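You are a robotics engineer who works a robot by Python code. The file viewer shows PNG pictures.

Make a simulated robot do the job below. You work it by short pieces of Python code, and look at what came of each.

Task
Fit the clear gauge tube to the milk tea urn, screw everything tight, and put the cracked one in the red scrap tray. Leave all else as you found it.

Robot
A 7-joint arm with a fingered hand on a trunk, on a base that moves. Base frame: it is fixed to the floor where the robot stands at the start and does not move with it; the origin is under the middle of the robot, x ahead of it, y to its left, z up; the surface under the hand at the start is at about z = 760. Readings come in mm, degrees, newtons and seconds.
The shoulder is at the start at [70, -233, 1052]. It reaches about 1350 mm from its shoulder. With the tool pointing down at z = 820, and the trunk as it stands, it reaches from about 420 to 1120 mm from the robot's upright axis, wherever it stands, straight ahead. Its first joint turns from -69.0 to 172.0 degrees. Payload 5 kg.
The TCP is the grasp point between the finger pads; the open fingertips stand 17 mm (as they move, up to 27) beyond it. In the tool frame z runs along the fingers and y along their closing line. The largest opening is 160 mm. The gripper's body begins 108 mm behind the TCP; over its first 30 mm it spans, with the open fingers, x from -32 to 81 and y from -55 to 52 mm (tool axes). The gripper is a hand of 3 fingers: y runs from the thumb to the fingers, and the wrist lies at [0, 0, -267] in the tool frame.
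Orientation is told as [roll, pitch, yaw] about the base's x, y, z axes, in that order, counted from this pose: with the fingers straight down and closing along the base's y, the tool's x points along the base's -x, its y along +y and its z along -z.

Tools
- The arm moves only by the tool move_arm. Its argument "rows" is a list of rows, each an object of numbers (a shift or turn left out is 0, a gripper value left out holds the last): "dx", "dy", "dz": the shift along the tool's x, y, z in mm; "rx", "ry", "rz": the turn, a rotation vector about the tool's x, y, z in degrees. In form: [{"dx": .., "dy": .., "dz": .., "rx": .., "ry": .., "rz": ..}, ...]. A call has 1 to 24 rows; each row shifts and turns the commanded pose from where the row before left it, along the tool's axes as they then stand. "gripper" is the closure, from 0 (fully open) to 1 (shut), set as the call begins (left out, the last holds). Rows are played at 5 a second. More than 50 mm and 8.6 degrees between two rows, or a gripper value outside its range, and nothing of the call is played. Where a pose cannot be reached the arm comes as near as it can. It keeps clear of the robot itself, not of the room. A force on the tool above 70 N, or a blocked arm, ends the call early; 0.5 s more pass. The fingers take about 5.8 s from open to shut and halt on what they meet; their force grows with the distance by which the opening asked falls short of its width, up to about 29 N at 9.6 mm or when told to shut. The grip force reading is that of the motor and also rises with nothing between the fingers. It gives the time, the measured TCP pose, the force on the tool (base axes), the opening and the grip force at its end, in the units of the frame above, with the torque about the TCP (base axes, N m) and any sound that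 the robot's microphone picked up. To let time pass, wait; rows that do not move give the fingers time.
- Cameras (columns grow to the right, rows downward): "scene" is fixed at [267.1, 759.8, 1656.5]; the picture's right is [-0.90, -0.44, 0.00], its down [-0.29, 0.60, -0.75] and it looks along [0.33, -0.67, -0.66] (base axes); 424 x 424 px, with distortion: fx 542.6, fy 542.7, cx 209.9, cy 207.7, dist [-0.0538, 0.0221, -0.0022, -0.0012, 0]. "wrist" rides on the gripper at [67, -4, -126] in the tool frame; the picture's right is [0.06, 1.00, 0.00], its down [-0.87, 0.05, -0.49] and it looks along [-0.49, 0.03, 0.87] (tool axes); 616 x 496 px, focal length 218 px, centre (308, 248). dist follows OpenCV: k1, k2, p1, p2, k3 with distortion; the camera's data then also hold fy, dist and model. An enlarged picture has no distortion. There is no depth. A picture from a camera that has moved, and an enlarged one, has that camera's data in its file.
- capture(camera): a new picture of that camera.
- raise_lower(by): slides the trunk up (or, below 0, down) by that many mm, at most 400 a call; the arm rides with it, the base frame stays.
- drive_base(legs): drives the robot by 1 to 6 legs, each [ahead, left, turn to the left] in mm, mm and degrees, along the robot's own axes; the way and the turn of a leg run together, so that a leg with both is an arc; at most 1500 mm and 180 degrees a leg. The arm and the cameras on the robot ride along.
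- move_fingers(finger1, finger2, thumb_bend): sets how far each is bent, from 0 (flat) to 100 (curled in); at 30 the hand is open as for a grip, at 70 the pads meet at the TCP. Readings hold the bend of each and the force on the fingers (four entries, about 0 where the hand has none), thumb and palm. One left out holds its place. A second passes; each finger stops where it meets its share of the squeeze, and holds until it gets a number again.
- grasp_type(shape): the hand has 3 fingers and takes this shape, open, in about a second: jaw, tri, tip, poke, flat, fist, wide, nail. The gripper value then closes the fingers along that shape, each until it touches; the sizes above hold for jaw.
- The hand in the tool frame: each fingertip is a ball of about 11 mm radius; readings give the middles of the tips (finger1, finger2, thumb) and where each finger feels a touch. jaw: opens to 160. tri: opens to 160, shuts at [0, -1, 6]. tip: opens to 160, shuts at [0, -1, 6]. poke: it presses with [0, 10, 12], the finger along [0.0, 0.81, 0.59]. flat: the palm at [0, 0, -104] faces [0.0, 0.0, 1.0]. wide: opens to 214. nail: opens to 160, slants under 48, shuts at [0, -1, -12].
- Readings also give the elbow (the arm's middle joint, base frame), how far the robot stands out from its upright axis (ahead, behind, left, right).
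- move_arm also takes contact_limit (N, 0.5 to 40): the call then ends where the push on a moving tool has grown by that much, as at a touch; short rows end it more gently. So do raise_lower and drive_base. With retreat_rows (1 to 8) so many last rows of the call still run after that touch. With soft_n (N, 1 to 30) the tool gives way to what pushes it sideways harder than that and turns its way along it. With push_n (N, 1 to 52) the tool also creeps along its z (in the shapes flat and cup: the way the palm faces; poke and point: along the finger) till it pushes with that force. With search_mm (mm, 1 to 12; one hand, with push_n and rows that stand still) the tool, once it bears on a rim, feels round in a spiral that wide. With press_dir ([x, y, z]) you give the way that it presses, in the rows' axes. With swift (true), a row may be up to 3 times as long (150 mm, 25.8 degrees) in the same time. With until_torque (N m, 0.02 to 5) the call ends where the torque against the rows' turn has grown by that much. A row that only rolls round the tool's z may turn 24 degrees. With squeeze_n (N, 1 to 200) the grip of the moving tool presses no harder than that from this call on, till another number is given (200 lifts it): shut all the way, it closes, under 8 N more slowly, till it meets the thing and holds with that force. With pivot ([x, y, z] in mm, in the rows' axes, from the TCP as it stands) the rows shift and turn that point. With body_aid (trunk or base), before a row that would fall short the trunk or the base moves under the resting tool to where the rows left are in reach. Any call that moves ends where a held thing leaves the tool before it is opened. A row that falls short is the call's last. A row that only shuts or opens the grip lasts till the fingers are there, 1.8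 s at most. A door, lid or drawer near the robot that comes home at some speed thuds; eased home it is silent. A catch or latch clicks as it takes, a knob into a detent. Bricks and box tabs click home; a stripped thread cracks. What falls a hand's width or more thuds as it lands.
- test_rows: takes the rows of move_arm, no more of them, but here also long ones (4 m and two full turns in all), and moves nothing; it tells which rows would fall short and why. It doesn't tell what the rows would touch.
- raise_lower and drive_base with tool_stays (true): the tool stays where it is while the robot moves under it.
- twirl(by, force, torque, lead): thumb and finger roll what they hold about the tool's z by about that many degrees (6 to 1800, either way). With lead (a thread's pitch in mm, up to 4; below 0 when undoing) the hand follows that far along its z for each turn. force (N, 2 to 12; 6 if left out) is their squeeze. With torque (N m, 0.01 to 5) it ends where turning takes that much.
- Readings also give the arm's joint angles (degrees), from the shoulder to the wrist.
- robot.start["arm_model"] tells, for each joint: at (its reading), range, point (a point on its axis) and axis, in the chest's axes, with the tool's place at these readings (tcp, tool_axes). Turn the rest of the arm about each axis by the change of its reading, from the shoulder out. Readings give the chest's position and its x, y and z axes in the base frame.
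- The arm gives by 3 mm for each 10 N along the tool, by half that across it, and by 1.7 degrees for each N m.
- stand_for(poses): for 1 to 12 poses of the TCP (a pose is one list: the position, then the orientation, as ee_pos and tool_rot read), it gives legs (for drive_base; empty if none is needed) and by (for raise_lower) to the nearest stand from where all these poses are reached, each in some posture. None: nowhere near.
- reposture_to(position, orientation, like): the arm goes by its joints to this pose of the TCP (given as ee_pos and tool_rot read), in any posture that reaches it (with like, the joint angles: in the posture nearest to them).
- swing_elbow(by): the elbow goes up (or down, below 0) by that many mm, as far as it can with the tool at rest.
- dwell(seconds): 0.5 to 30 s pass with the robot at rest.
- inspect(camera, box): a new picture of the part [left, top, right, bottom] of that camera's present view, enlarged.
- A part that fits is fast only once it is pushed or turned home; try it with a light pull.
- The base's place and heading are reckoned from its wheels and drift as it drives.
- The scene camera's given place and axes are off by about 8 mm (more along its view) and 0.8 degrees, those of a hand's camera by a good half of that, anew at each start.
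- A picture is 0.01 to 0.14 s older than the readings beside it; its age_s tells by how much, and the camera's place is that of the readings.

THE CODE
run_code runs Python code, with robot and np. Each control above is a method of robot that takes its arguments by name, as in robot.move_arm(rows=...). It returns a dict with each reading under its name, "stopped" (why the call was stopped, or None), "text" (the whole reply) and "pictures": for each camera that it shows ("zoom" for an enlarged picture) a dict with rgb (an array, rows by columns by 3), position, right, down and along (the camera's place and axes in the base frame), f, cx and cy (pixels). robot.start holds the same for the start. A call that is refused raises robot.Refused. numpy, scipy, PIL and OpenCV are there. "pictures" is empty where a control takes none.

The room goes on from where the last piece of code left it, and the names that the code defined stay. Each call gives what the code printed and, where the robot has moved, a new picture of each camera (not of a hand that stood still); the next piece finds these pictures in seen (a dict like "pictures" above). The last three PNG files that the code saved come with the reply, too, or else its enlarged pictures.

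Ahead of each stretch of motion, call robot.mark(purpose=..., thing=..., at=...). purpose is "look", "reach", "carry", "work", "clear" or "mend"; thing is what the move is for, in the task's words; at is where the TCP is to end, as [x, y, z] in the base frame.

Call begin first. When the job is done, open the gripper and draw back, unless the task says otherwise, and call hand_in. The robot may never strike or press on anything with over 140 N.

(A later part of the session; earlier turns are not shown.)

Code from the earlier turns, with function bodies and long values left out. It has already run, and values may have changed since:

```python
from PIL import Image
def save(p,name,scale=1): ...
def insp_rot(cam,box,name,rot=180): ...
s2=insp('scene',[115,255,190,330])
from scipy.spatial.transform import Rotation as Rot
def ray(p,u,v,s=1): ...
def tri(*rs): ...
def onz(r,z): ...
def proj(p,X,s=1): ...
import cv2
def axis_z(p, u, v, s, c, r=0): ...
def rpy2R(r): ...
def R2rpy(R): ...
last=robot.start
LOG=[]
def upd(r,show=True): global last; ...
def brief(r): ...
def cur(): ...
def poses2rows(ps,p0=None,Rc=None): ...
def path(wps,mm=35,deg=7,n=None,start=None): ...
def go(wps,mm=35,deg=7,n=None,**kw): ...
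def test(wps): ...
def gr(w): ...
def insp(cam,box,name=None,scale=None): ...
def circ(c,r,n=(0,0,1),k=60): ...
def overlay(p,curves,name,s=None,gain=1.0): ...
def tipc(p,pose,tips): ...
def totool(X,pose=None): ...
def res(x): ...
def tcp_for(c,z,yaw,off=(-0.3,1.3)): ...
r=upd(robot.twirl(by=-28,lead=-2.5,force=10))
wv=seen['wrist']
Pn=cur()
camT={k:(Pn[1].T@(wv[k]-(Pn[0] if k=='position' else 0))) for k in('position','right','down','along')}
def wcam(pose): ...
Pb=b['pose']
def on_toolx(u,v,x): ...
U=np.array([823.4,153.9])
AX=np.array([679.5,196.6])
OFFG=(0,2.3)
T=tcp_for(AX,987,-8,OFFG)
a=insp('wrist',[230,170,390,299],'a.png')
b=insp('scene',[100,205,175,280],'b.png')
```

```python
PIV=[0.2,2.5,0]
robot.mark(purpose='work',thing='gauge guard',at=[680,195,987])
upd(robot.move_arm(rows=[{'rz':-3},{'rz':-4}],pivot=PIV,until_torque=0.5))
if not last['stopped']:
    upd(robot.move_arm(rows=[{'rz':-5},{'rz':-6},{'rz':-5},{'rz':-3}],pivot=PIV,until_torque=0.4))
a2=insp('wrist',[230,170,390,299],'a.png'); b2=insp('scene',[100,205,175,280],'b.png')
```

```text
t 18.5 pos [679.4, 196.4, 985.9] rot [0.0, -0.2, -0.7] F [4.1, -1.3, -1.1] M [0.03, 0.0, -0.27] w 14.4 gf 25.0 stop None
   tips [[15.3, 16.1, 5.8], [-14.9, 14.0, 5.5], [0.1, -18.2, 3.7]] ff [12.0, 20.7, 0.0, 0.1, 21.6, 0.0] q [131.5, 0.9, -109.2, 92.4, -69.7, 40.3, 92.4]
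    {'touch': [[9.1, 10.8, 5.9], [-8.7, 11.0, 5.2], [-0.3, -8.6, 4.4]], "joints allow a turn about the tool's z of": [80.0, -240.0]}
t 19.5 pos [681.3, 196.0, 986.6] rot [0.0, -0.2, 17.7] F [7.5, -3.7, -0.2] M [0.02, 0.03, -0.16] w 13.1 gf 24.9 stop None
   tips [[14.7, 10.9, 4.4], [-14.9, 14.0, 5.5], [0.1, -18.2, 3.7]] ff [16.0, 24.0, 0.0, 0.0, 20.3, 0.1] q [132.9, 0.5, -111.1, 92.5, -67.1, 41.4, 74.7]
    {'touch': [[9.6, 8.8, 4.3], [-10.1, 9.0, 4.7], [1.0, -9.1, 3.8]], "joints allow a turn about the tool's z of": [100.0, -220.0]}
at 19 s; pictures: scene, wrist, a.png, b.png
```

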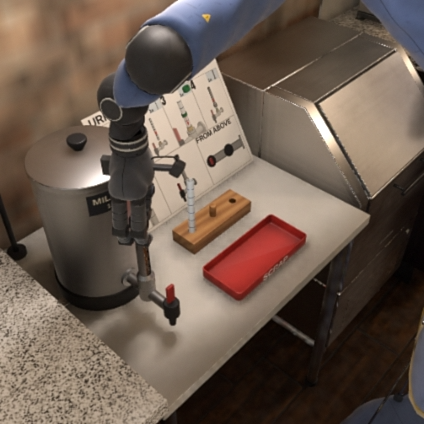

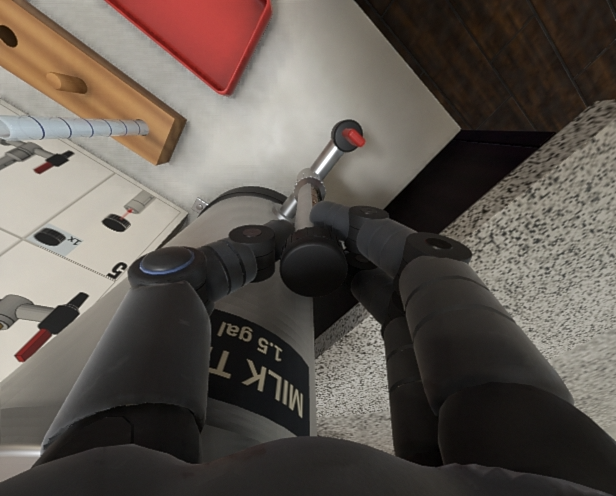

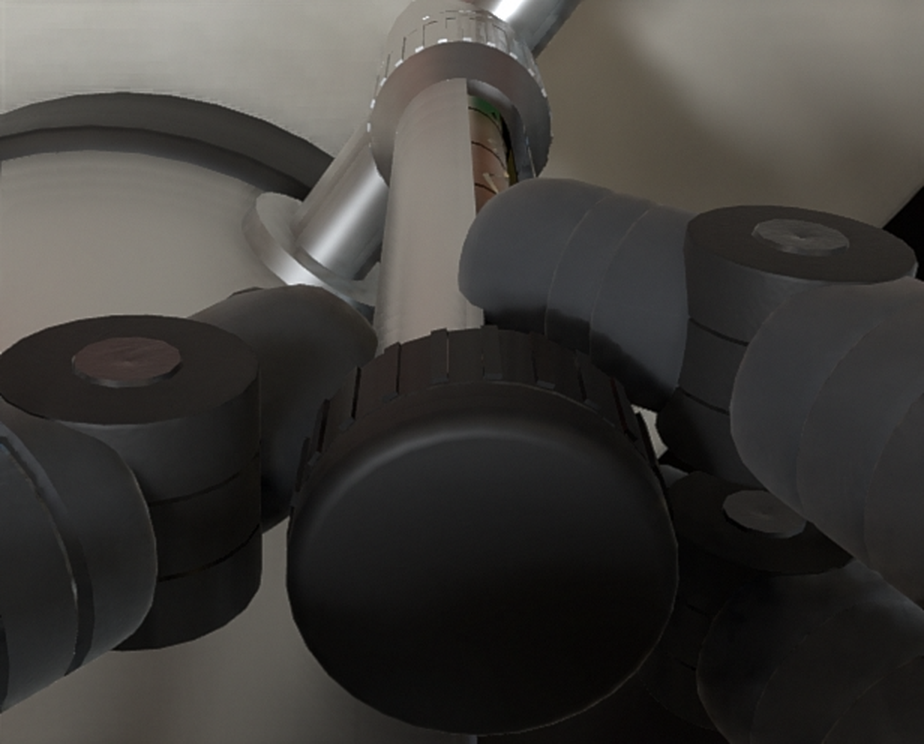

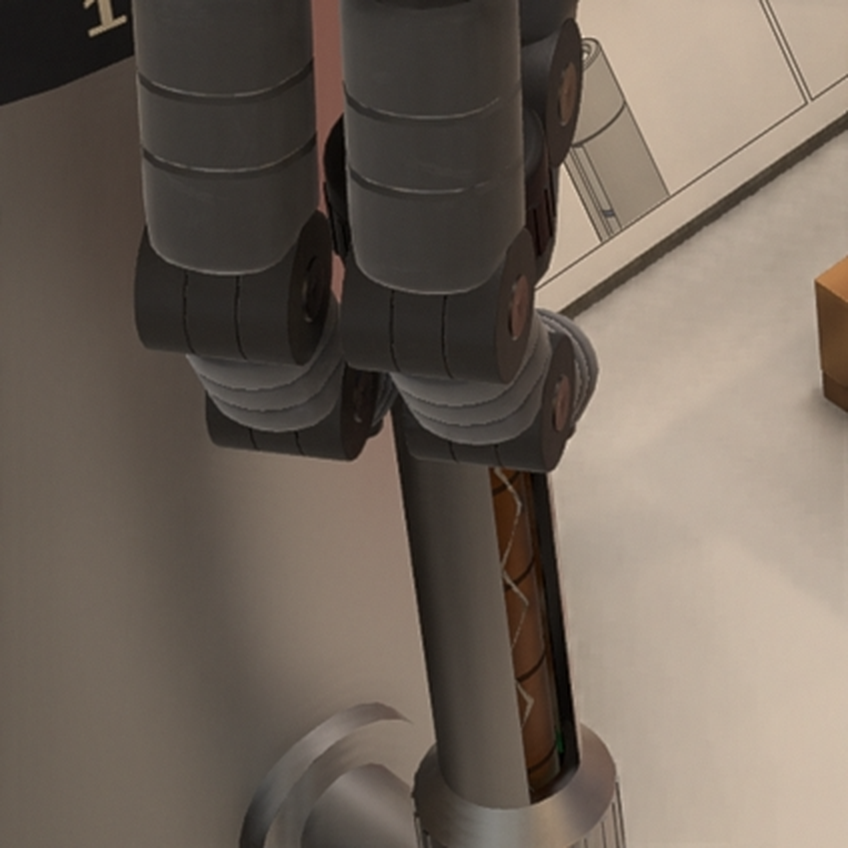

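```python
n1=insp('scene',[115,255,190,330])
def crop(p,box,s=4,g=1.3):
    im=Image.fromarray((255*(p['rgb']/255.)**(1/g)).astype(np.uint8)).crop(box); return im.resize((im.width*s,im.height*s),Image.LANCZOS)
def side(ims,name):
    W=sum(i.width for i in ims);H=max(i.height for i in ims);o=Image.new('RGB',(W,H));x=0
    for i in ims: o.paste(i,(x,0));x+=i.width
    o.save(name)
side([crop(s2,(110,20,240,230)),crop(n1,(110,20,240,230))],'a.png')
side([crop(a,(230,0,390,200),3),crop(a2,(230,0,390,200),3)],'b.png')
```

```text
at 19 s; pictures: a.png, b.png
```

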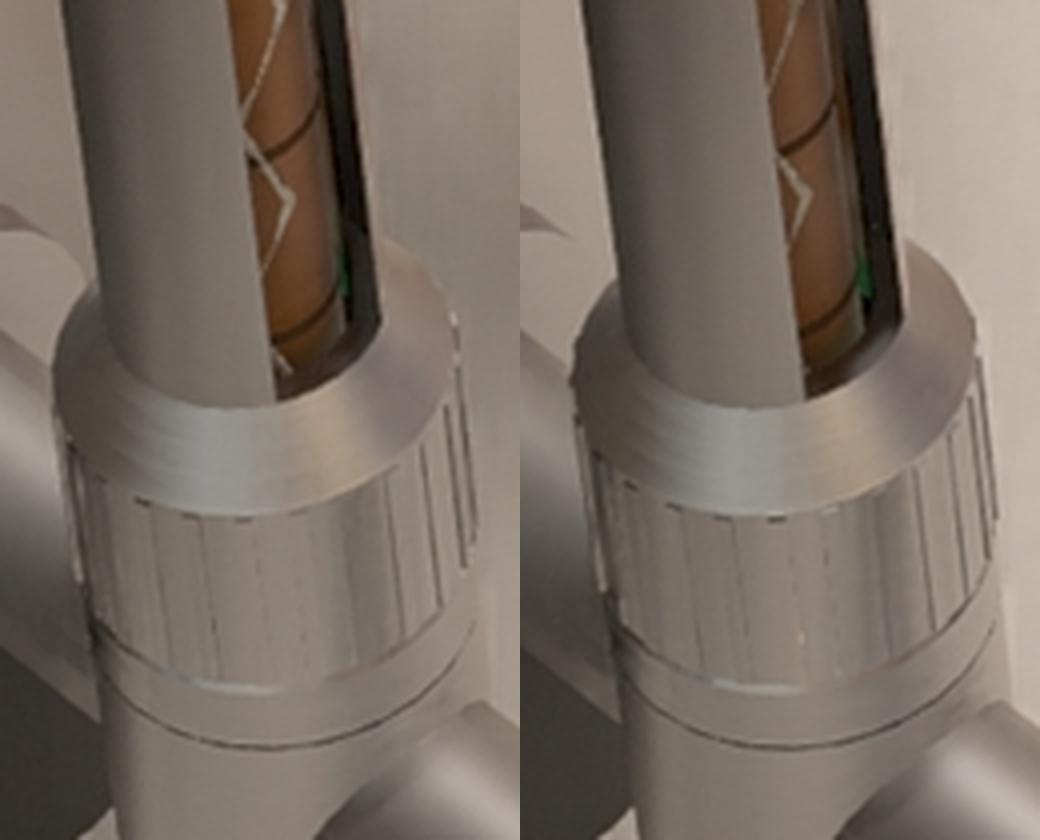

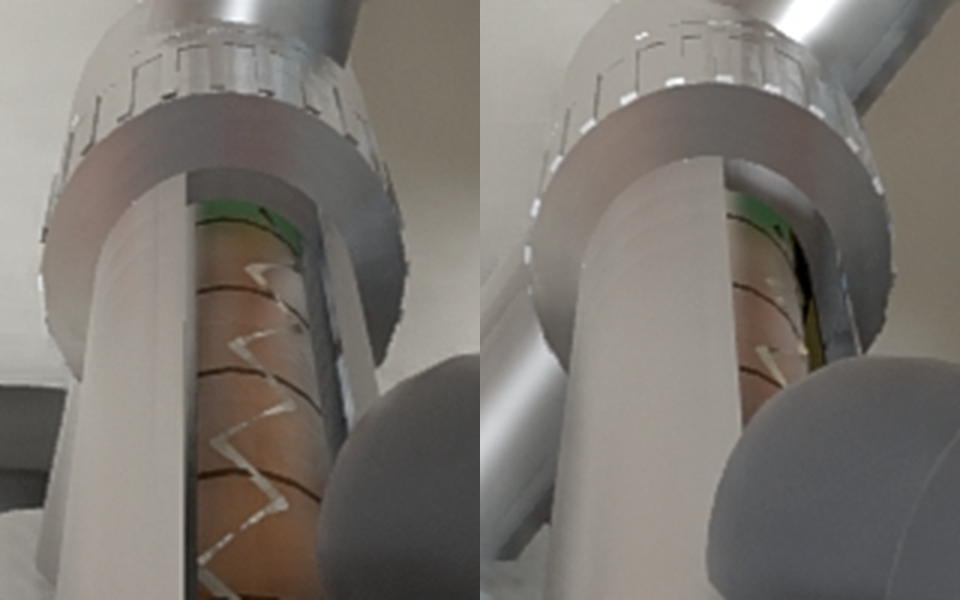

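```python
def roll_rows(total,step=20,dz=0,ease=True):
    n=int(np.ceil(abs(total)/step))+(1 if ease else 0); w=np.ones(n)
    if ease and n>=3: w[0]=w[-1]=0.5
    w/=w.sum(); return [{'rz':float(total*x),'dz':float(dz*x)} for x in w]
robot.mark(purpose='work',thing='gauge guard',at=[679,196,986])
upd(robot.move_arm(rows=[{}]+roll_rows(62,16),gripper=gr(25),pivot=PIV))
upd(robot.move_arm(rows=[{}],gripper=1,squeeze_n=200))
a=insp('wrist',[230,170,390,299])
upd(robot.move_arm(rows=[{'rz':-3},{'rz':-4},{'rz':-4},{'rz':-4}],pivot=PIV,until_torque=0.55))
a2=insp('wrist',[230,170,390,299]); n2=insp('scene',[115,255,190,330])
side([crop(n1,(110,20,240,230)),crop(n2,(110,20,240,230))],'a.png')
side([crop(a,(150,0,450,400),2),crop(a2,(150,0,450,400),2)],'b.png')
```

```text
t 23.4 pos [677.8, 196.1, 985.8] rot [0.1, -0.1, -43.6] F [-0.8, -0.2, -0.5] M [-0.03, -0.01, 0.04] w 24.2 gf 0.2 stop None
   tips [[15.1, 22.6, 7.6], [-15.6, 22.3, 6.2], [0.4, -23.8, 5.8]] ff [0.1, 0.0, 0.1, 0.0, 0.0, 0.0] q [131.0, 0.8, -108.5, 92.1, -70.8, 40.0, 134.9]
    {"joints allow a turn about the tool's z of": [40.0, -240.0]}
t 25.9 pos [678.5, 196.7, 984.8] rot [-0.1, -0.1, -43.5] F [-0.8, -3.3, -1.7] M [0.0, -0.05, 0.06] w 12.1 gf 29.2 stop None
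   tips [[14.8, 14.8, 5.4], [-15.0, 9.4, 6.1], [-0.7, -18.7, 4.5]] ff [11.2, 12.8, 0.1, 0.1, 26.0, 0.1] q [131.0, 0.8, -108.5, 92.1, -70.7, 40.0, 134.8]
    {'mean force': [0.03, -0.28, 0.13], 'touch': [[10.0, 9.4, 4.3], [-11.8, 1.5, 5.2], [-1.1, -9.8, 3.4]], "joints allow a turn about the tool's z of": [40.0, -240.0]}
t 27.0 pos [680.9, 196.2, 985.1] rot [-0.1, 0.0, -29.2] F [2.9, -3.7, -1.6] M [0.04, 0.08, -0.27] w 11.9 gf 28.6 stop None
   tips [[15.1, 15.7, 6.0], [-15.0, 6.1, 4.4], [-0.7, -18.7, 4.5]] ff [14.4, 21.9, 0.1, 0.0, 24.9, 0.0] q [132.4, 0.5, -110.6, 92.4, -68.0, 41.4, 121.3]
    {'touch': [[10.3, 10.4, 6.7], [-8.6, 8.0, 2.6], [0.3, -9.9, 4.1]], "joints allow a turn about the tool's z of": [50.0, -230.0]}
at 27 s; pictures: scene, wrist, a.png, b.png
```

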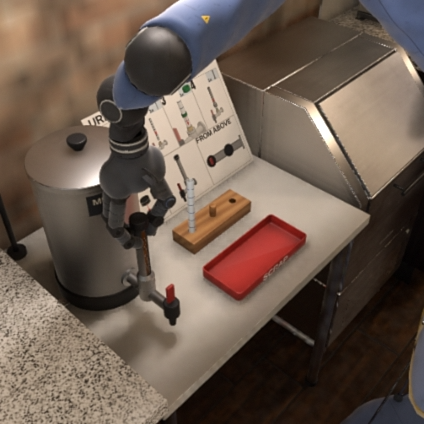

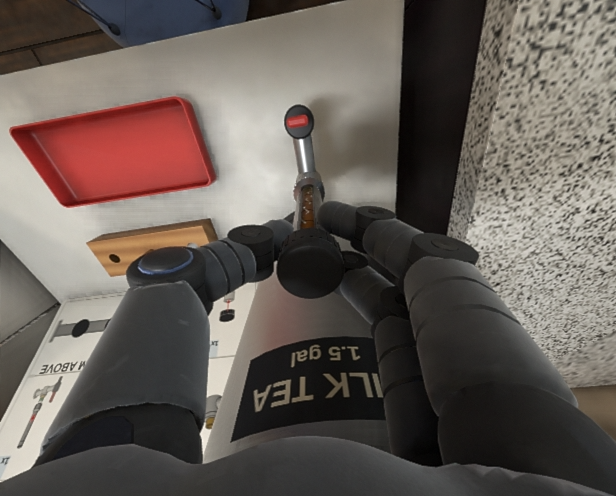

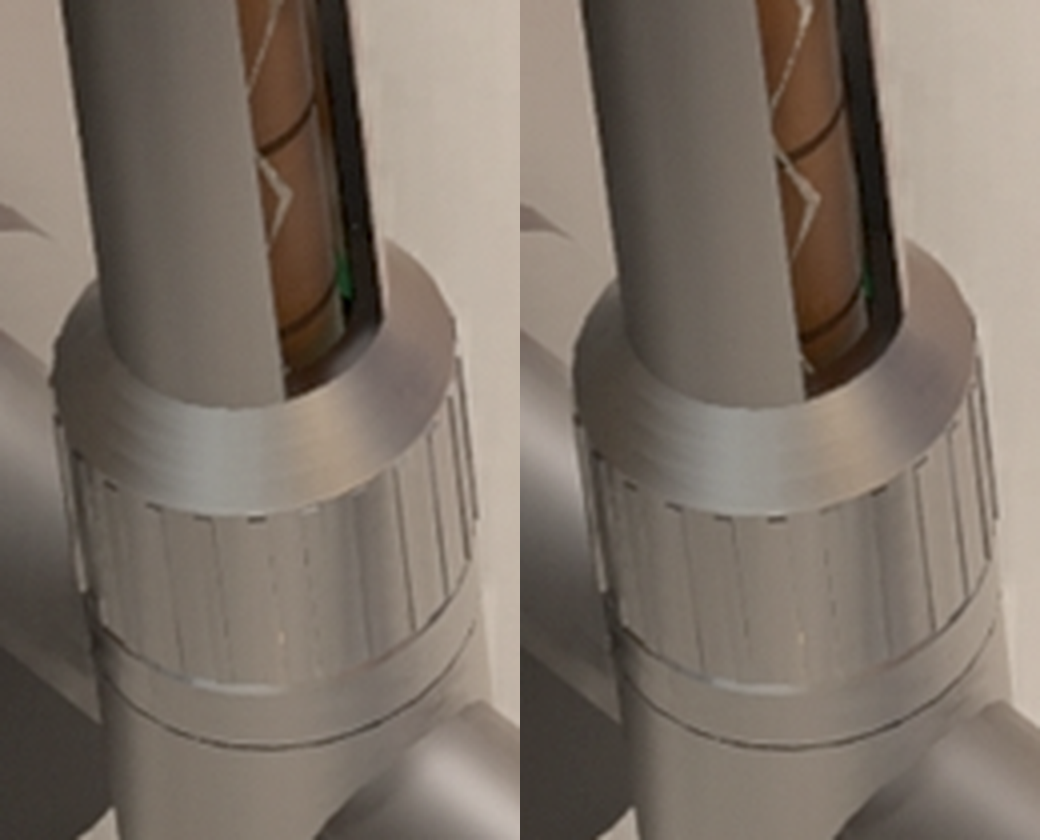

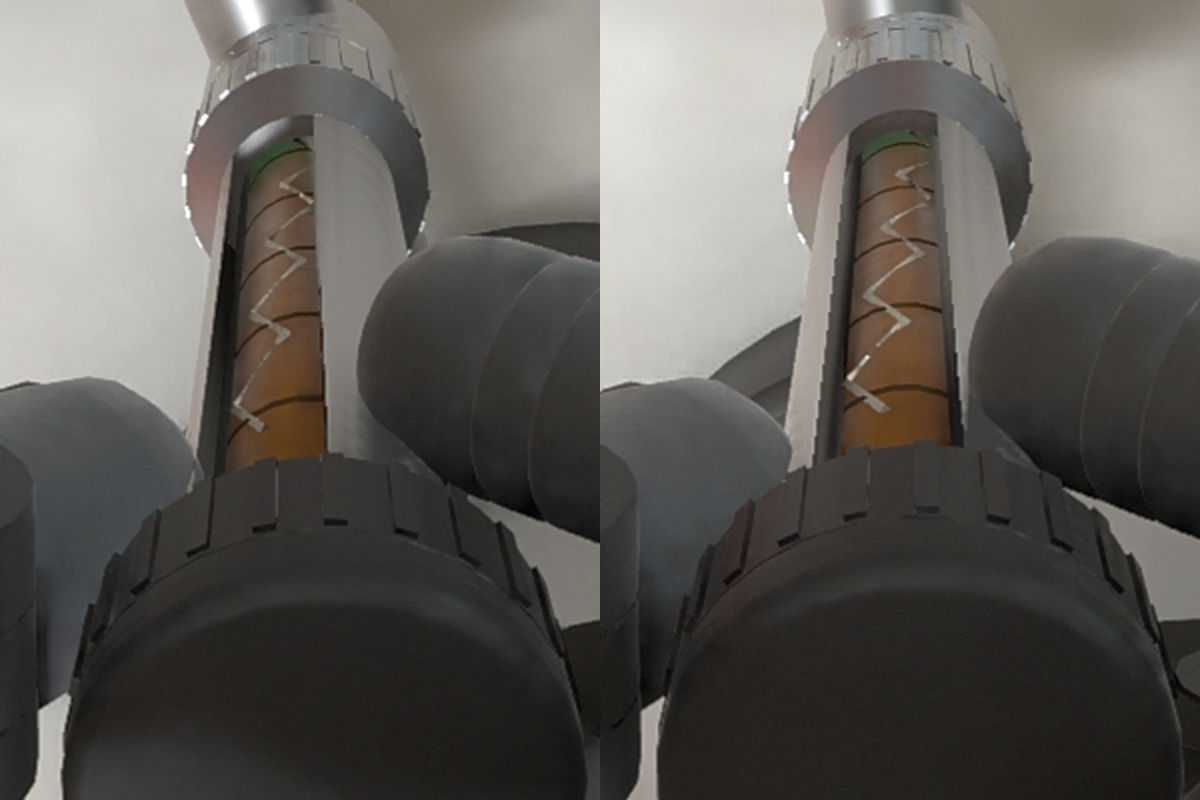

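```python
upd(robot.move_arm(rows=[{'rz':-2},{'rz':-2.5},{'rz':-2.5},{'rz':-2.5},{'rz':-2.5}],pivot=PIV,until_torque=0.22))
a2=insp('wrist',[230,170,390,299]); n3=insp('scene',[115,255,190,330])
side([crop(n2,(110,20,240,230)),crop(n3,(110,20,240,230))],'a.png')
```

```text
t 28.4 pos [681.4, 195.9, 985.3] rot [0.1, -0.2, -16.9] F [2.8, -0.7, 0.3] M [0.02, 0.0, -0.13] w 10.9 gf 29.2 stop None
   tips [[15.1, 15.7, 6.0], [-14.6, 6.0, 5.4], [-0.8, -18.1, 4.5]] ff [16.5, 18.4, 0.1, 0.0, 24.0, 0.1] q [133.3, 0.4, -111.7, 93.0, -66.2, 41.6, 110.1]
    {'touch': [[10.0, 11.1, 6.1], [-9.0, 8.2, 1.7], [0.3, -10.5, 4.4]], "joints allow a turn about the tool's z of": [60.0, -220.0]}
at 28 s; pictures: scene, wrist, a.png
```

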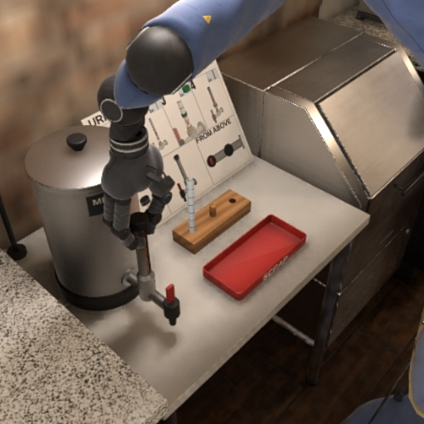

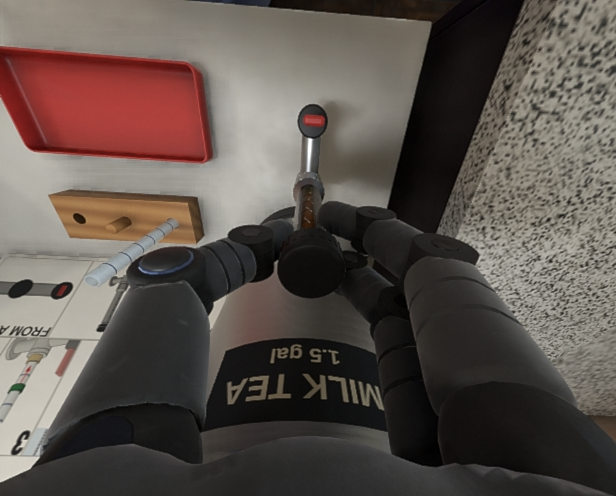

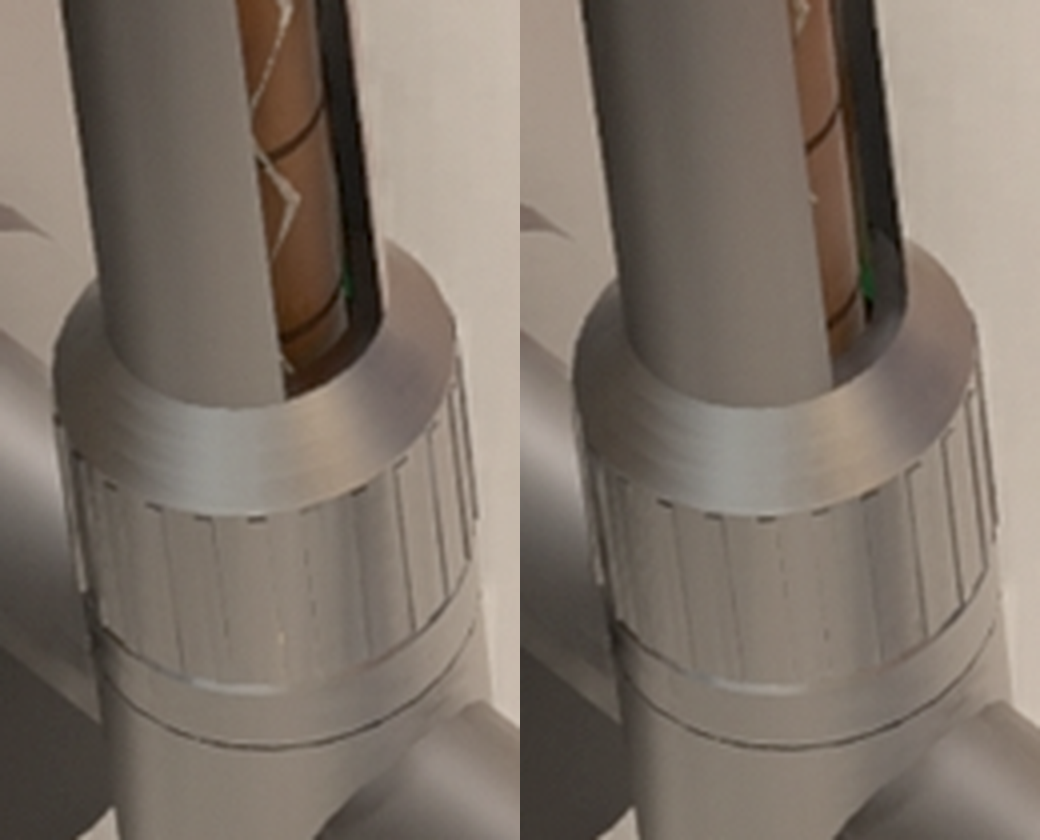

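```python
def sh(r): print('  t',r['clock'],r['ee_pos'],r['tool_rot'],'F',r['wrist_force'],r.get('mean force',''),'M',r['moment'],'w',r['gripper_width'],'y',[t[1] for t in r['fingertips']],r['stopped'] or '',r.get('sound',''))
def mv(rows,**kw):
    r=upd(robot.move_arm(rows=rows,**kw),False); sh(r)
    ex=[l for l in r['text'].split('\n') if l.split(':')[0] not in robot.start['text'] and not l.startswith(('mean force','touch','joints allow'))]
    if ex: print('    ',ex)
    return r
shots=[]
def shot():
    shots.append((insp('scene',[118,255,178,315]),insp('wrist',[270,165,350,229])))
def montage(k,name='a.png'):
    ss=shots[-k:]
    top=[crop(s,(110,40,290,290),2) for s,w in ss]; bot=[crop(w,(128,0,488,440),1) for s,w in ss]
    o=Image.new('RGB',(360*len(ss),940))
    for i in range(len(ss)): o.paste(top[i],(360*i,0)); o.paste(bot[i],(360*i,500))
    o.save(name)
theta=15
mv(roll_rows(-18,9),pivot=PIV,until_torque=0.4); theta+=18; shot()
def undo_stroke(back=60,down=1.5,up=2.0):
    global theta
    mv([{}]+roll_rows(back,20,dz=down),gripper=gr(24),pivot=PIV)
    mv([{}],gripper=1,squeeze_n=20)
    r=mv(roll_rows(-60,15,dz=-up),pivot=PIV,until_torque=0.5); theta+=60; shot(); print('theta',theta)
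    return r
undo_stroke(44,0)
undo_stroke()
montage(3)
```

```text
t 29.3 [680.3, 196.0, 986.1] [0.1, -0.2, 1.4] F [2.3, 0.0, 1.1]  M [0.09, 0.0, 0.0] w 10.8 y [15.7, 6.0, -18.7]  
  t 32.6 [679.0, 197.4, 986.7] [0.3, 0.1, -42.5] F [0.1, 0.1, -0.6]  M [0.0, 0.0, -0.02] w 25.4 y [22.2, 23.0, -24.2]  
  t 33.9 [678.7, 197.7, 986.4] [0.3, 0.1, -42.5] F [-0.3, 0.8, 0.0] [-0.19, 0.38, 0.06] M [0.01, -0.01, -0.05] w 15.0 y [13.9, 16.1, -18.4]  
  t 35.3 [679.9, 195.1, 985.7] [0.1, 0.2, 17.6] F [-3.2, -0.3, -0.9]  M [0.0, 0.01, -0.01] w 13.6 y [13.0, 16.1, -18.4]  
theta 93
  t 37.6 [676.3, 195.0, 985.8] [0.0, -0.1, -42.5] F [-0.6, 0.3, 0.4]  M [-0.01, -0.03, 0.01] w 23.1 y [21.4, 21.2, -23.7]  
  t 38.8 [676.9, 195.9, 985.4] [0.1, 0.2, -42.6] F [-0.3, -0.7, -0.2] [-0.28, -0.08, 0.15] M [0.02, -0.01, -0.02] w 13.8 y [15.4, 16.1, -18.6]  
  t 40.3 [679.9, 195.5, 986.7] [0.1, 0.3, 17.4] F [-1.3, -1.7, -0.8]  M [-0.01, -0.02, -0.02] w 11.6 y [13.7, 15.6, -18.8]  
theta 153
at 40 s; pictures: scene, wrist, a.png
```

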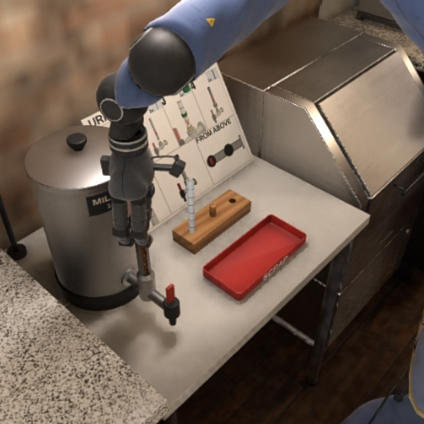

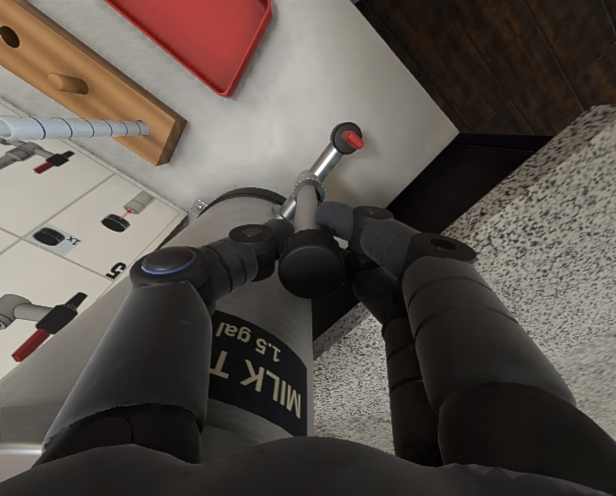

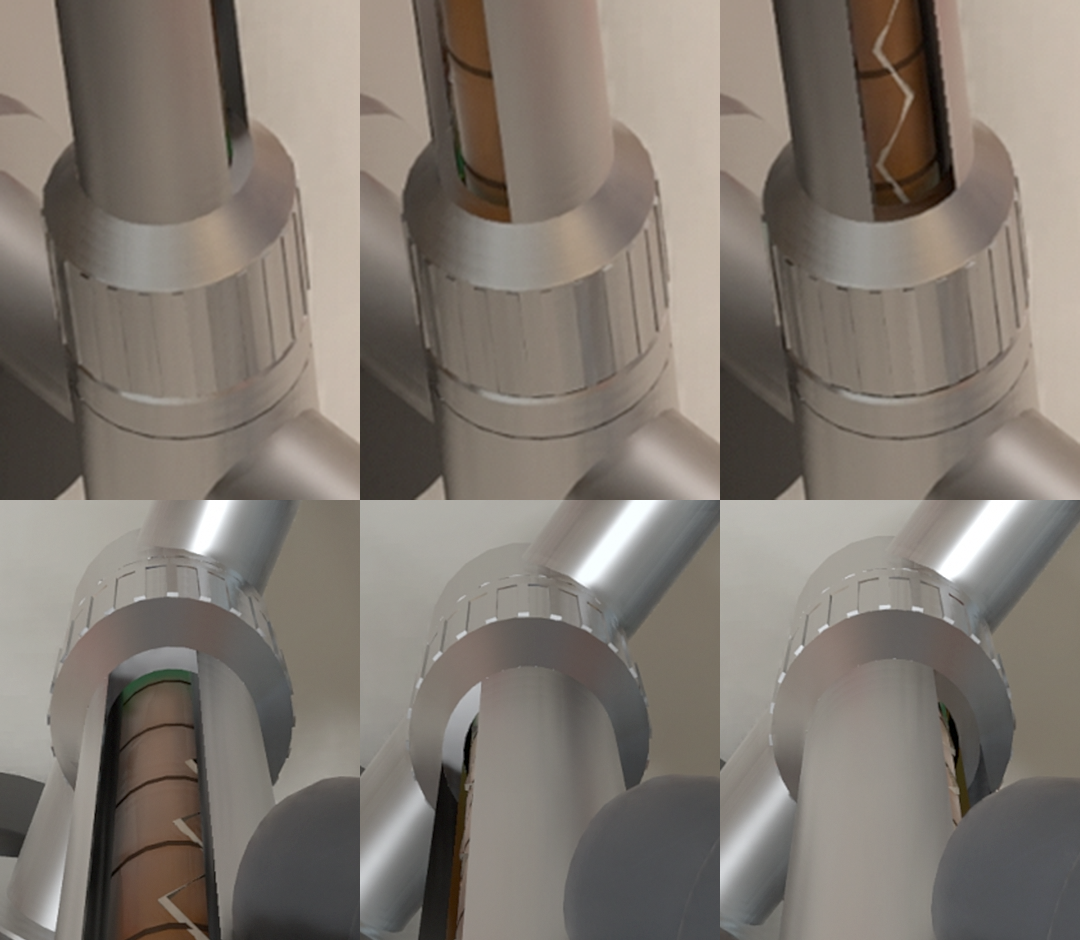

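```python
AX=np.array([680.3,198.3])
def axis_now(r=None,piv=PIV):
    r=r or last; return (np.array(r['ee_pos'])+rpy2R(r['tool_rot'])@np.array(piv))
def add_shift(rows,dw):
    # spread a small base-frame shift over the rolling rows
    R=cur()[1].copy(); n=len(rows)
    for row in rows:
        d=R.T@(np.array(dw)/n)
        for k,x in zip(('dx','dy','dz'),d): row[k]=row.get(k,0)+float(x)
        R=R@Rot.from_rotvec([0,0,row.get('rz',0)],degrees=True).as_matrix()
    return rows
def gap(s):
    g=s['rgb'].astype(float).mean(2)[160:270,192:212].mean(1); return g
def undo_stroke(back=60,up=3.0,z=986.5):
    global theta
    e=AX-np.mean([axis_now(r)[:2] for r in LOG[-3:]],0); ez=z-last['ee_pos'][2]
    first=add_shift([{}],[*(0.6*e if np.linalg.norm(e)>0.8 else (0,0)),0])
    mv(first+roll_rows(back,20,dz=float(np.clip(-ez+1,0,3))),gripper=gr(24),pivot=PIV)
    mv([{}],gripper=1,squeeze_n=14)
    r=mv(roll_rows(-60,15,dz=-up),pivot=PIV); theta+=60; shot(); print('theta',theta)
    return r
for i in range(3): undo_stroke(z=986.5+theta/360*2)
montage(4)
```

```text
t 41.8 [679.1, 197.0, 987.6] [0.3, -0.1, -42.8] F [0.6, 0.1, -1.3]  M [-0.01, 0.01, -0.01] w 23.3 y [22.1, 23.3, -24.4]  
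  t 43.1 [678.5, 197.1, 987.1] [0.2, -0.1, -42.6] F [-2.8, -0.5, -0.6] [-0.63, -0.06, 0.03] M [-0.01, 0.05, -0.05] w 13.7 y [14.8, 15.7, -20.4]  
  t 44.5 [681.1, 196.2, 989.1] [0.0, 0.2, 17.4] F [-6.0, -3.4, -3.9]  M [-0.01, -0.01, -0.03] w 12.4 y [14.8, 15.7, -19.0]  
theta 213
  t 47.3 [678.2, 196.6, 987.3] [0.1, -0.1, -42.4] F [-0.6, 0.2, -0.2]  M [0.0, 0.0, 0.01] w 21.8 y [22.7, 23.0, -24.3]  
  t 48.6 [677.7, 196.2, 986.8] [0.2, 0.0, -42.4] F [-2.3, -1.2, -0.5] [-0.95, -0.74, 0.44] M [-0.02, 0.03, 0.0] w 11.2 y [15.9, 15.8, -18.8]  
  t 50.1 [680.6, 195.4, 988.7] [-0.3, 0.0, 17.7] F [-3.5, -4.1, -7.6]  M [-0.02, 0.04, 0.0] w 10.9 y [15.9, 15.6, -18.8]  
theta 273
  t 53.3 [678.5, 197.1, 991.8] [0.2, -0.1, -42.9] F [0.0, -0.7, -0.1]  M [-0.01, -0.04, -0.01] w 25.3 y [21.3, 23.1, -24.1]  
  t 54.7 [679.0, 197.6, 990.8] [0.1, 0.0, -42.8] F [-2.2, 0.1, 0.2] [-0.06, 0.18, 0.17] M [-0.01, 0.03, -0.03] w 14.4 y [14.1, 16.3, -20.1]  
  t 56.1 [681.1, 196.3, 992.3] [0.0, 0.3, 17.5] F [-5.0, -0.4, -2.6]  M [-0.01, 0.03, -0.01] w 14.0 y [12.7, 16.3, -20.1]  
theta 333
at 56 s; pictures: scene, wrist, a.png
```

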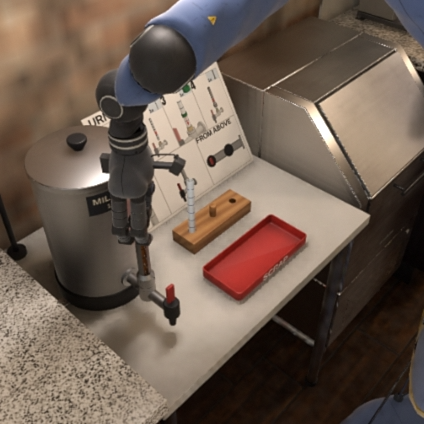

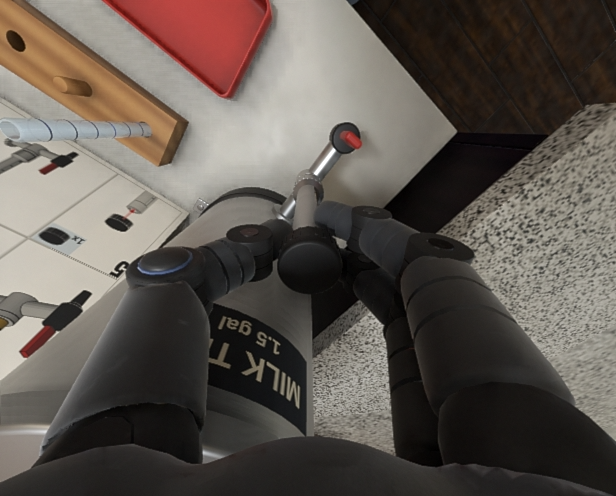

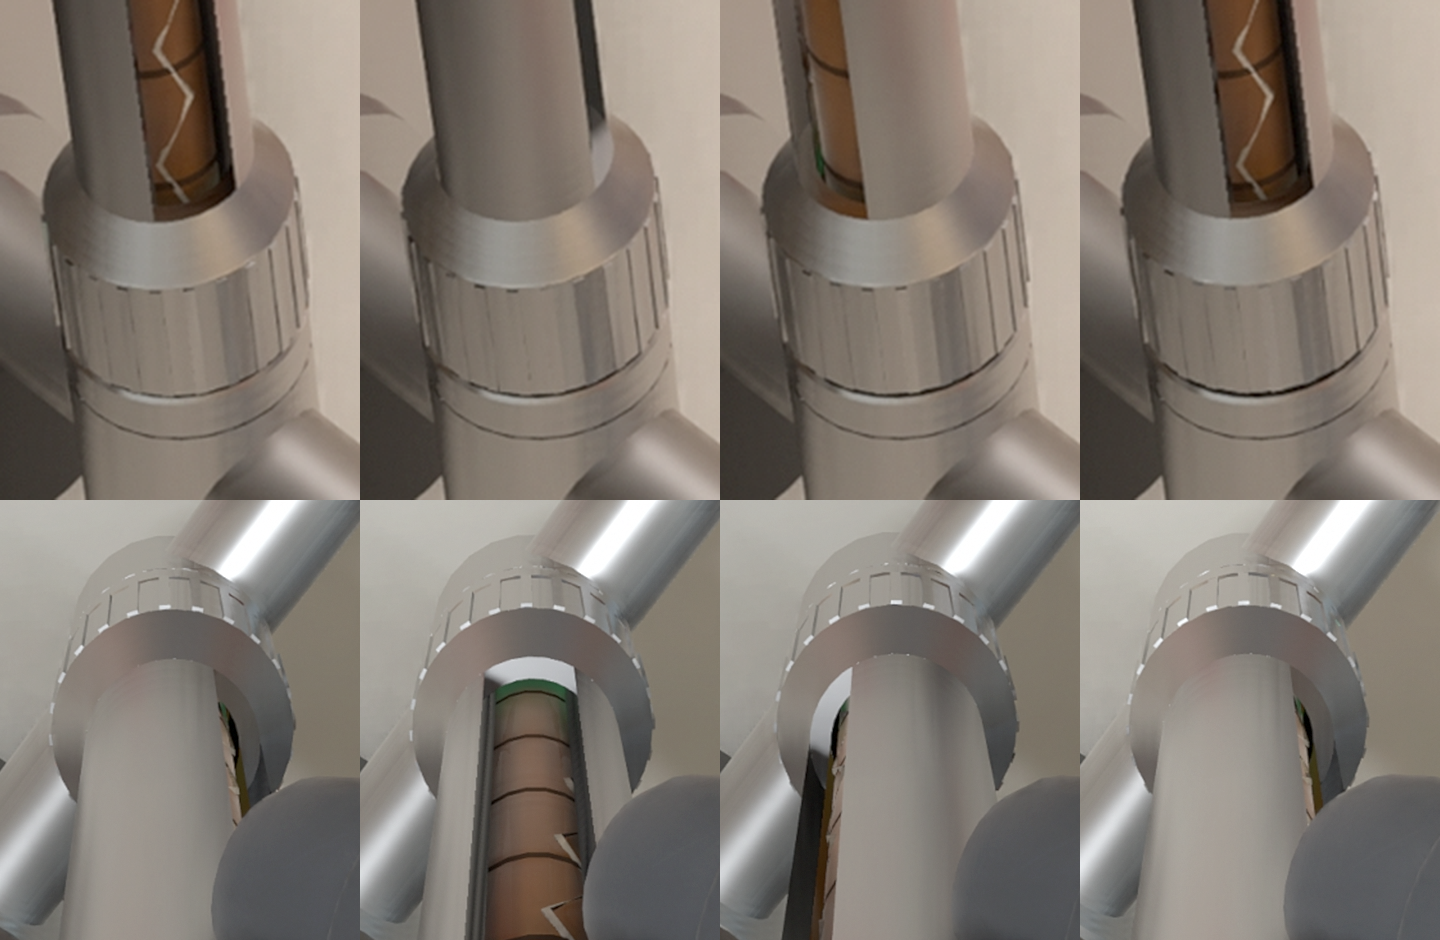

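```python
PIV=[-0.3,1.9,0]
def nut_rise(s,ref=None):
    ref=ref or shots[0][0]
    g0=cv2.cvtColor(ref['rgb'].astype(np.uint8),cv2.COLOR_RGB2GRAY); g=cv2.cvtColor(s['rgb'].astype(np.uint8),cv2.COLOR_RGB2GRAY)
    t=g0[158:200,160:240]; m=cv2.matchTemplate(g[100:215,145:255],t,cv2.TM_CCOEFF_NORMED)
    y,x=np.unravel_index(m.argmax(),m.shape)
    if 0<y<m.shape[0]-1: y=y+0.5*(m[y-1,x]-m[y+1,x])/(m[y-1,x]-2*m[y,x]+m[y+1,x])
    k=proj(ref,[670,210,878])[1]-proj(ref,[670,210,879])[1]
    return round(float((58-y)/k),2)
print([nut_rise(s) for s,w in shots])
def undo_stroke(back=60,up=3.0,down=2.8):
    global theta
    mv([{}]+roll_rows(back,20,dz=down),gripper=gr(24),pivot=PIV)
    mv([{}],gripper=1,squeeze_n=14)
    r=mv(roll_rows(-60,15,dz=-up),pivot=PIV); theta+=60; shot(); h=nut_rise(shots[-1][0]); print('theta',theta,'rise',h)
    return h
h0=nut_rise(shots[-1][0])
for i in range(4):
    h=undo_stroke(down=7 if i==0 else 2.8)
    if h-h0>0.8: break
    h0=h
montage(4)
```

```text
[0.0, 0.27, 0.5, 0.75, 0.98, 1.29]
Traceback (most recent call last):
  File "code25", line 20, in <module>
    h=undo_stroke(down=7 if i==0 else 2.8)
  File "code25", line 14, in undo_stroke
    mv([{}]+roll_rows(back,20,dz=down),gripper=gr(24),pivot=PIV)
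    ~~^^^^^^^^^^^^^^^^^^^^^^^^^^^^^^^^^^^^^^^^^^^^^^^^^^^^^^^^^^
  File "code23", line 4, in mv
    r=upd(robot.move_arm(rows=rows,**kw),False); sh(r)
          ~~~~~~~~~~~~~~^^^^^^^^^^^^^^^^
Refused: row 3 steps farther than a row can; nothing moved
at 56 s; pictures: scene, wrist
```

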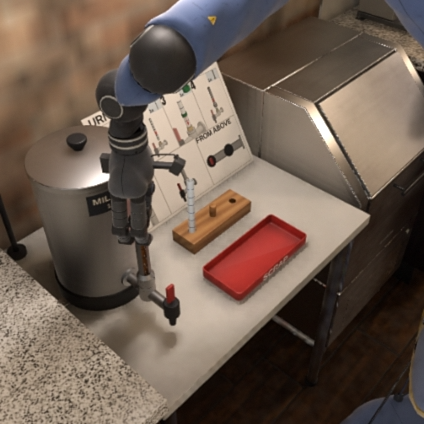

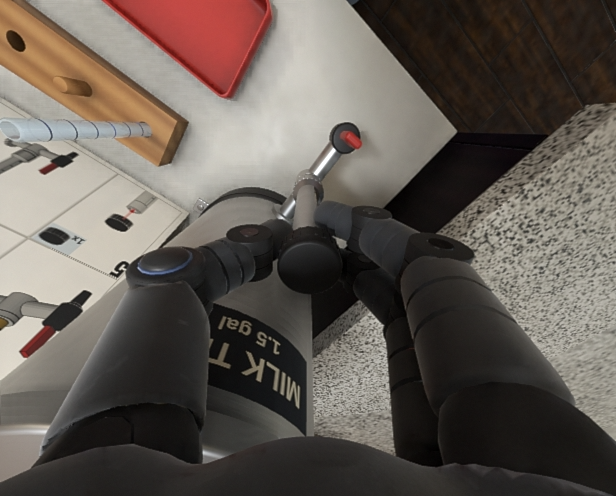

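```python
def undo_stroke(back=60,up=3.0,down=2.8):
    global theta
    mv([{'dz':down-2}]+roll_rows(back,20,dz=2),gripper=gr(24),pivot=PIV)
    mv([{}],gripper=1,squeeze_n=14)
    r=mv(roll_rows(-60,15,dz=-up),pivot=PIV); theta+=60; shot(); h=nut_rise(shots[-1][0]); print('theta',theta,'rise',h)
    return h
for i in range(4):
    h=undo_stroke(down=6 if i==0 else 2.8)
    if h-h0>0.8: break
    h0=h
montage(4)
```

```text
t 57.4 [679.2, 199.2, 986.6] [0.2, -0.1, -42.7] F [0.0, -0.5, 0.3]  M [0.01, 0.01, -0.02] w 24.8 y [21.7, 21.9, -23.6]  
  t 59.1 [679.3, 199.1, 986.2] [0.2, -0.1, -42.5] F [0.1, 1.1, 0.2] [0.31, 0.34, -0.01] M [0.02, 0.01, -0.01] w 15.9 y [13.1, 14.2, -21.8]  
  t 60.5 [678.9, 197.7, 988.8] [0.3, -0.2, 17.7] F [-6.7, 3.9, -5.0]  M [0.07, 0.04, -0.03] w 13.4 y [13.1, 14.2, -21.1]  
theta 393 rise 1.59
  t 63.4 [679.7, 198.1, 988.2] [0.2, 0.0, -42.5] F [-0.2, -0.2, 0.3]  M [0.0, 0.0, 0.0] w 19.6 y [17.1, 18.8, -23.7]  
  t 65.0 [681.0, 197.8, 987.4] [0.2, 0.0, -42.5] F [0.7, 1.6, -0.7] [0.41, 1.17, 0.07] M [0.01, 0.01, 0.03] w 15.6 y [14.0, 12.9, -22.6]  
  t 66.4 [680.4, 196.7, 987.5] [0.0, 0.0, 17.7] F [-0.3, 3.4, -4.0]  M [0.08, 0.01, 0.0] w 14.6 y [14.0, 12.9, -20.5]  
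theta 453 rise 1.75
  t 69.9 [679.9, 196.8, 988.5] [0.0, -0.4, -42.5] F [-0.4, -0.6, 0.2]  M [-0.03, 0.05, 0.01] w 25.0 y [21.9, 21.9, -23.0]  
  t 71.6 [680.6, 198.5, 987.9] [0.1, -0.4, -42.5] F [0.6, 0.6, -0.1] [0.42, 0.33, 0.03] M [0.02, -0.03, 0.01] w 13.8 y [13.9, 13.0, -22.7]  
  t 73.1 [680.6, 198.1, 988.6] [0.2, 0.2, 17.9] F [-3.4, 3.1, -3.8]  M [0.09, 0.03, -0.03] w 12.8 y [13.2, 12.2, -22.7]  
theta 513 rise 2.07
  t 76.0 [680.7, 197.8, 988.1] [0.0, -0.4, -42.8] F [0.1, -0.6, 0.2]  M [-0.01, 0.01, 0.04] w 25.2 y [22.9, 22.0, -24.1]  
  t 77.8 [681.0, 198.6, 987.9] [0.0, -0.3, -42.6] F [0.6, 0.5, -0.3] [0.26, 0.58, -0.09] M [0.03, -0.06, -0.02] w 15.6 y [13.8, 12.3, -22.0]  
  t 79.2 [681.3, 198.1, 990.2] [-0.3, 0.0, 17.4] F [-2.1, 3.5, -4.8]  M [0.06, 0.02, -0.05] w 14.4 y [15.2, 12.3, -21.0]  
theta 573 rise 2.36
at 79 s; pictures: scene, wrist, a.png
```

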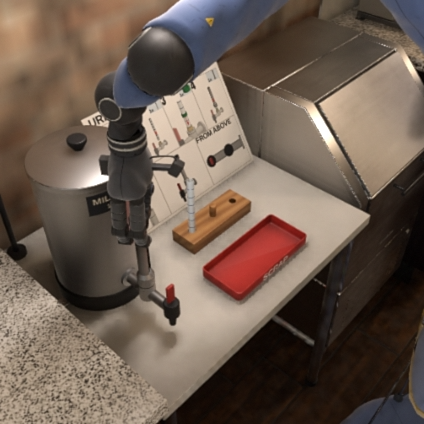

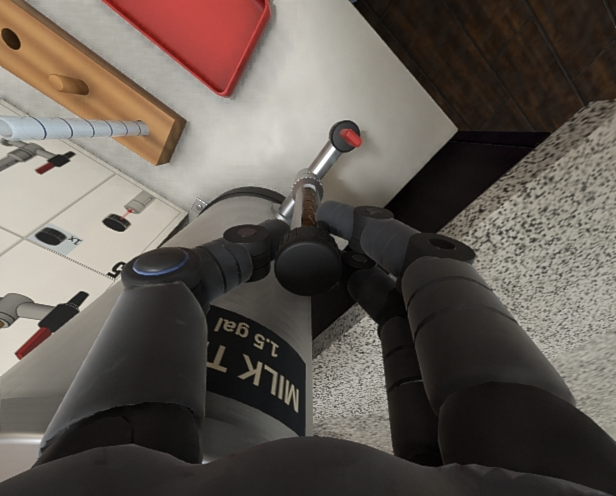

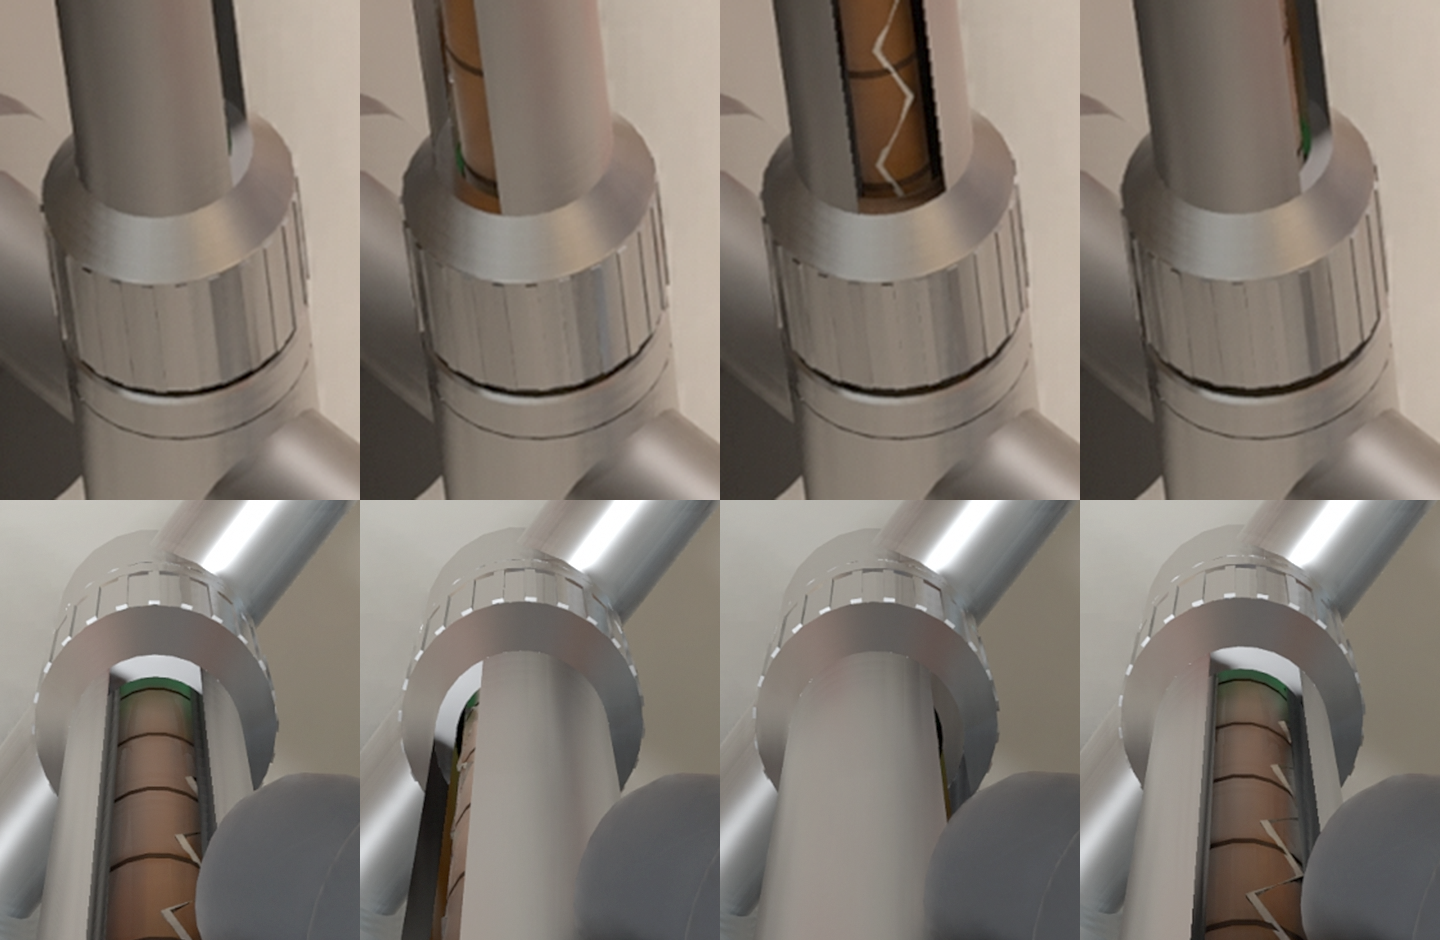

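```python
PIV=[0,2.1,0]; theta=563
def grip_center(r=None):
    t=np.array((r or last)['fingertips']); return (t[0,1]+t[1,1])/2*0.42+t[2,1]*0.58+6.7
def undo_stroke(back=60,fwd=60,up=3.0,down=2.8,dy=0):
    global theta,gc
    rows=[{'dz':down-2}]+roll_rows(back,21,dz=2)
    if dy: rows[-1]['dy']=dy/2; rows[-2]['dy']=dy/2
    mv(rows,gripper=gr(24),pivot=PIV)
    mv([{}],gripper=1,squeeze_n=14); gc=grip_center()
    r=mv(roll_rows(-fwd,16,dz=-up),pivot=PIV); theta+=fwd; shot(); h=nut_rise(shots[-1][0]); print('theta',theta,'rise',h,'centre',round(gc,1))
    return h
gc=0
for i in range(4):
    h=undo_stroke(62,62,dy=(0.8*(gc-2.1) if abs(gc-2.1)>1.2 else 0))
    if h-h0>0.8: break
    h0=h
montage(4)
```

```text
t 82.1 [680.8, 195.7, 989.2] [0.2, 0.0, -44.9] F [0.1, -0.1, -0.3]  M [-0.04, -0.03, 0.01] w 20.6 y [19.6, 16.5, -22.1]  
  t 83.3 [678.8, 196.0, 990.5] [0.2, -0.1, -44.7] F [-0.9, 0.3, 0.1] [0.12, -0.1, -0.02] M [-0.04, -0.05, 0.02] w 13.3 y [15.6, 13.6, -19.3]  
  t 84.7 [681.0, 195.9, 990.6] [0.2, 0.1, 17.5] F [1.3, 0.8, -2.2]  M [0.03, -0.04, -0.03] w 12.6 y [17.8, 13.6, -20.1]  
theta 625 rise 2.51 centre 1.6
  t 87.0 [678.3, 196.6, 989.6] [0.2, 0.1, -45.1] F [0.0, -0.4, -0.5]  M [-0.02, 0.01, 0.0] w 22.0 y [22.8, 21.8, -24.8]  
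  t 88.3 [678.2, 195.5, 988.4] [0.2, 0.1, -44.7] F [-1.6, -2.0, 0.3] [-0.29, -0.73, -0.26] M [-0.01, 0.01, 0.03] w 13.0 y [16.2, 15.5, -18.7]  
  t 89.7 [682.1, 196.5, 990.3] [-0.1, -0.2, 17.8] F [5.4, 2.4, -7.0]  M [-0.01, -0.04, -0.02] w 11.4 y [16.7, 13.4, -15.9]  
theta 687 rise 2.7 centre 2.5
  t 92.8 [678.6, 195.2, 990.1] [0.1, -0.3, -44.9] F [0.2, 0.3, 1.1]  M [0.0, -0.02, 0.0] w 26.5 y [22.0, 23.5, -23.8]  
  t 94.3 [679.0, 195.1, 989.4] [0.2, -0.2, -44.7] F [-0.7, 0.6, -0.2] [-0.05, 0.09, 0.15] M [0.0, 0.0, 0.0] w 17.7 y [17.4, 16.0, -19.5]  
  t 95.9 [681.7, 193.6, 991.5] [-0.2, -0.1, 17.3] F [1.0, -1.3, -6.2]  M [0.01, -0.04, 0.0] w 14.8 y [12.9, 15.7, -17.8]  
theta 749 rise 2.85 centre 2.4
  t 98.8 [678.2, 194.6, 989.3] [0.3, -0.2, -44.8] F [-0.9, 1.7, -0.1]  M [0.02, -0.03, -0.01] w 22.2 y [17.5, 21.3, -20.9]  
  t 100.3 [678.4, 194.2, 989.1] [0.1, -0.2, -44.5] F [-0.5, -0.1, -0.3] [0.09, 0.46, 0.16] M [0.03, 0.0, 0.01] w 14.5 y [18.1, 10.6, -19.6]  
  t 101.7 [682.0, 195.4, 990.6] [0.1, 0.1, 17.9] F [2.5, 0.2, -5.9]  M [-0.04, 0.0, -0.05] w 11.4 y [18.1, 9.2, -18.0]  
theta 811 rise 3.07 centre 1.4
at 102 s; pictures: scene, wrist, a.png
```

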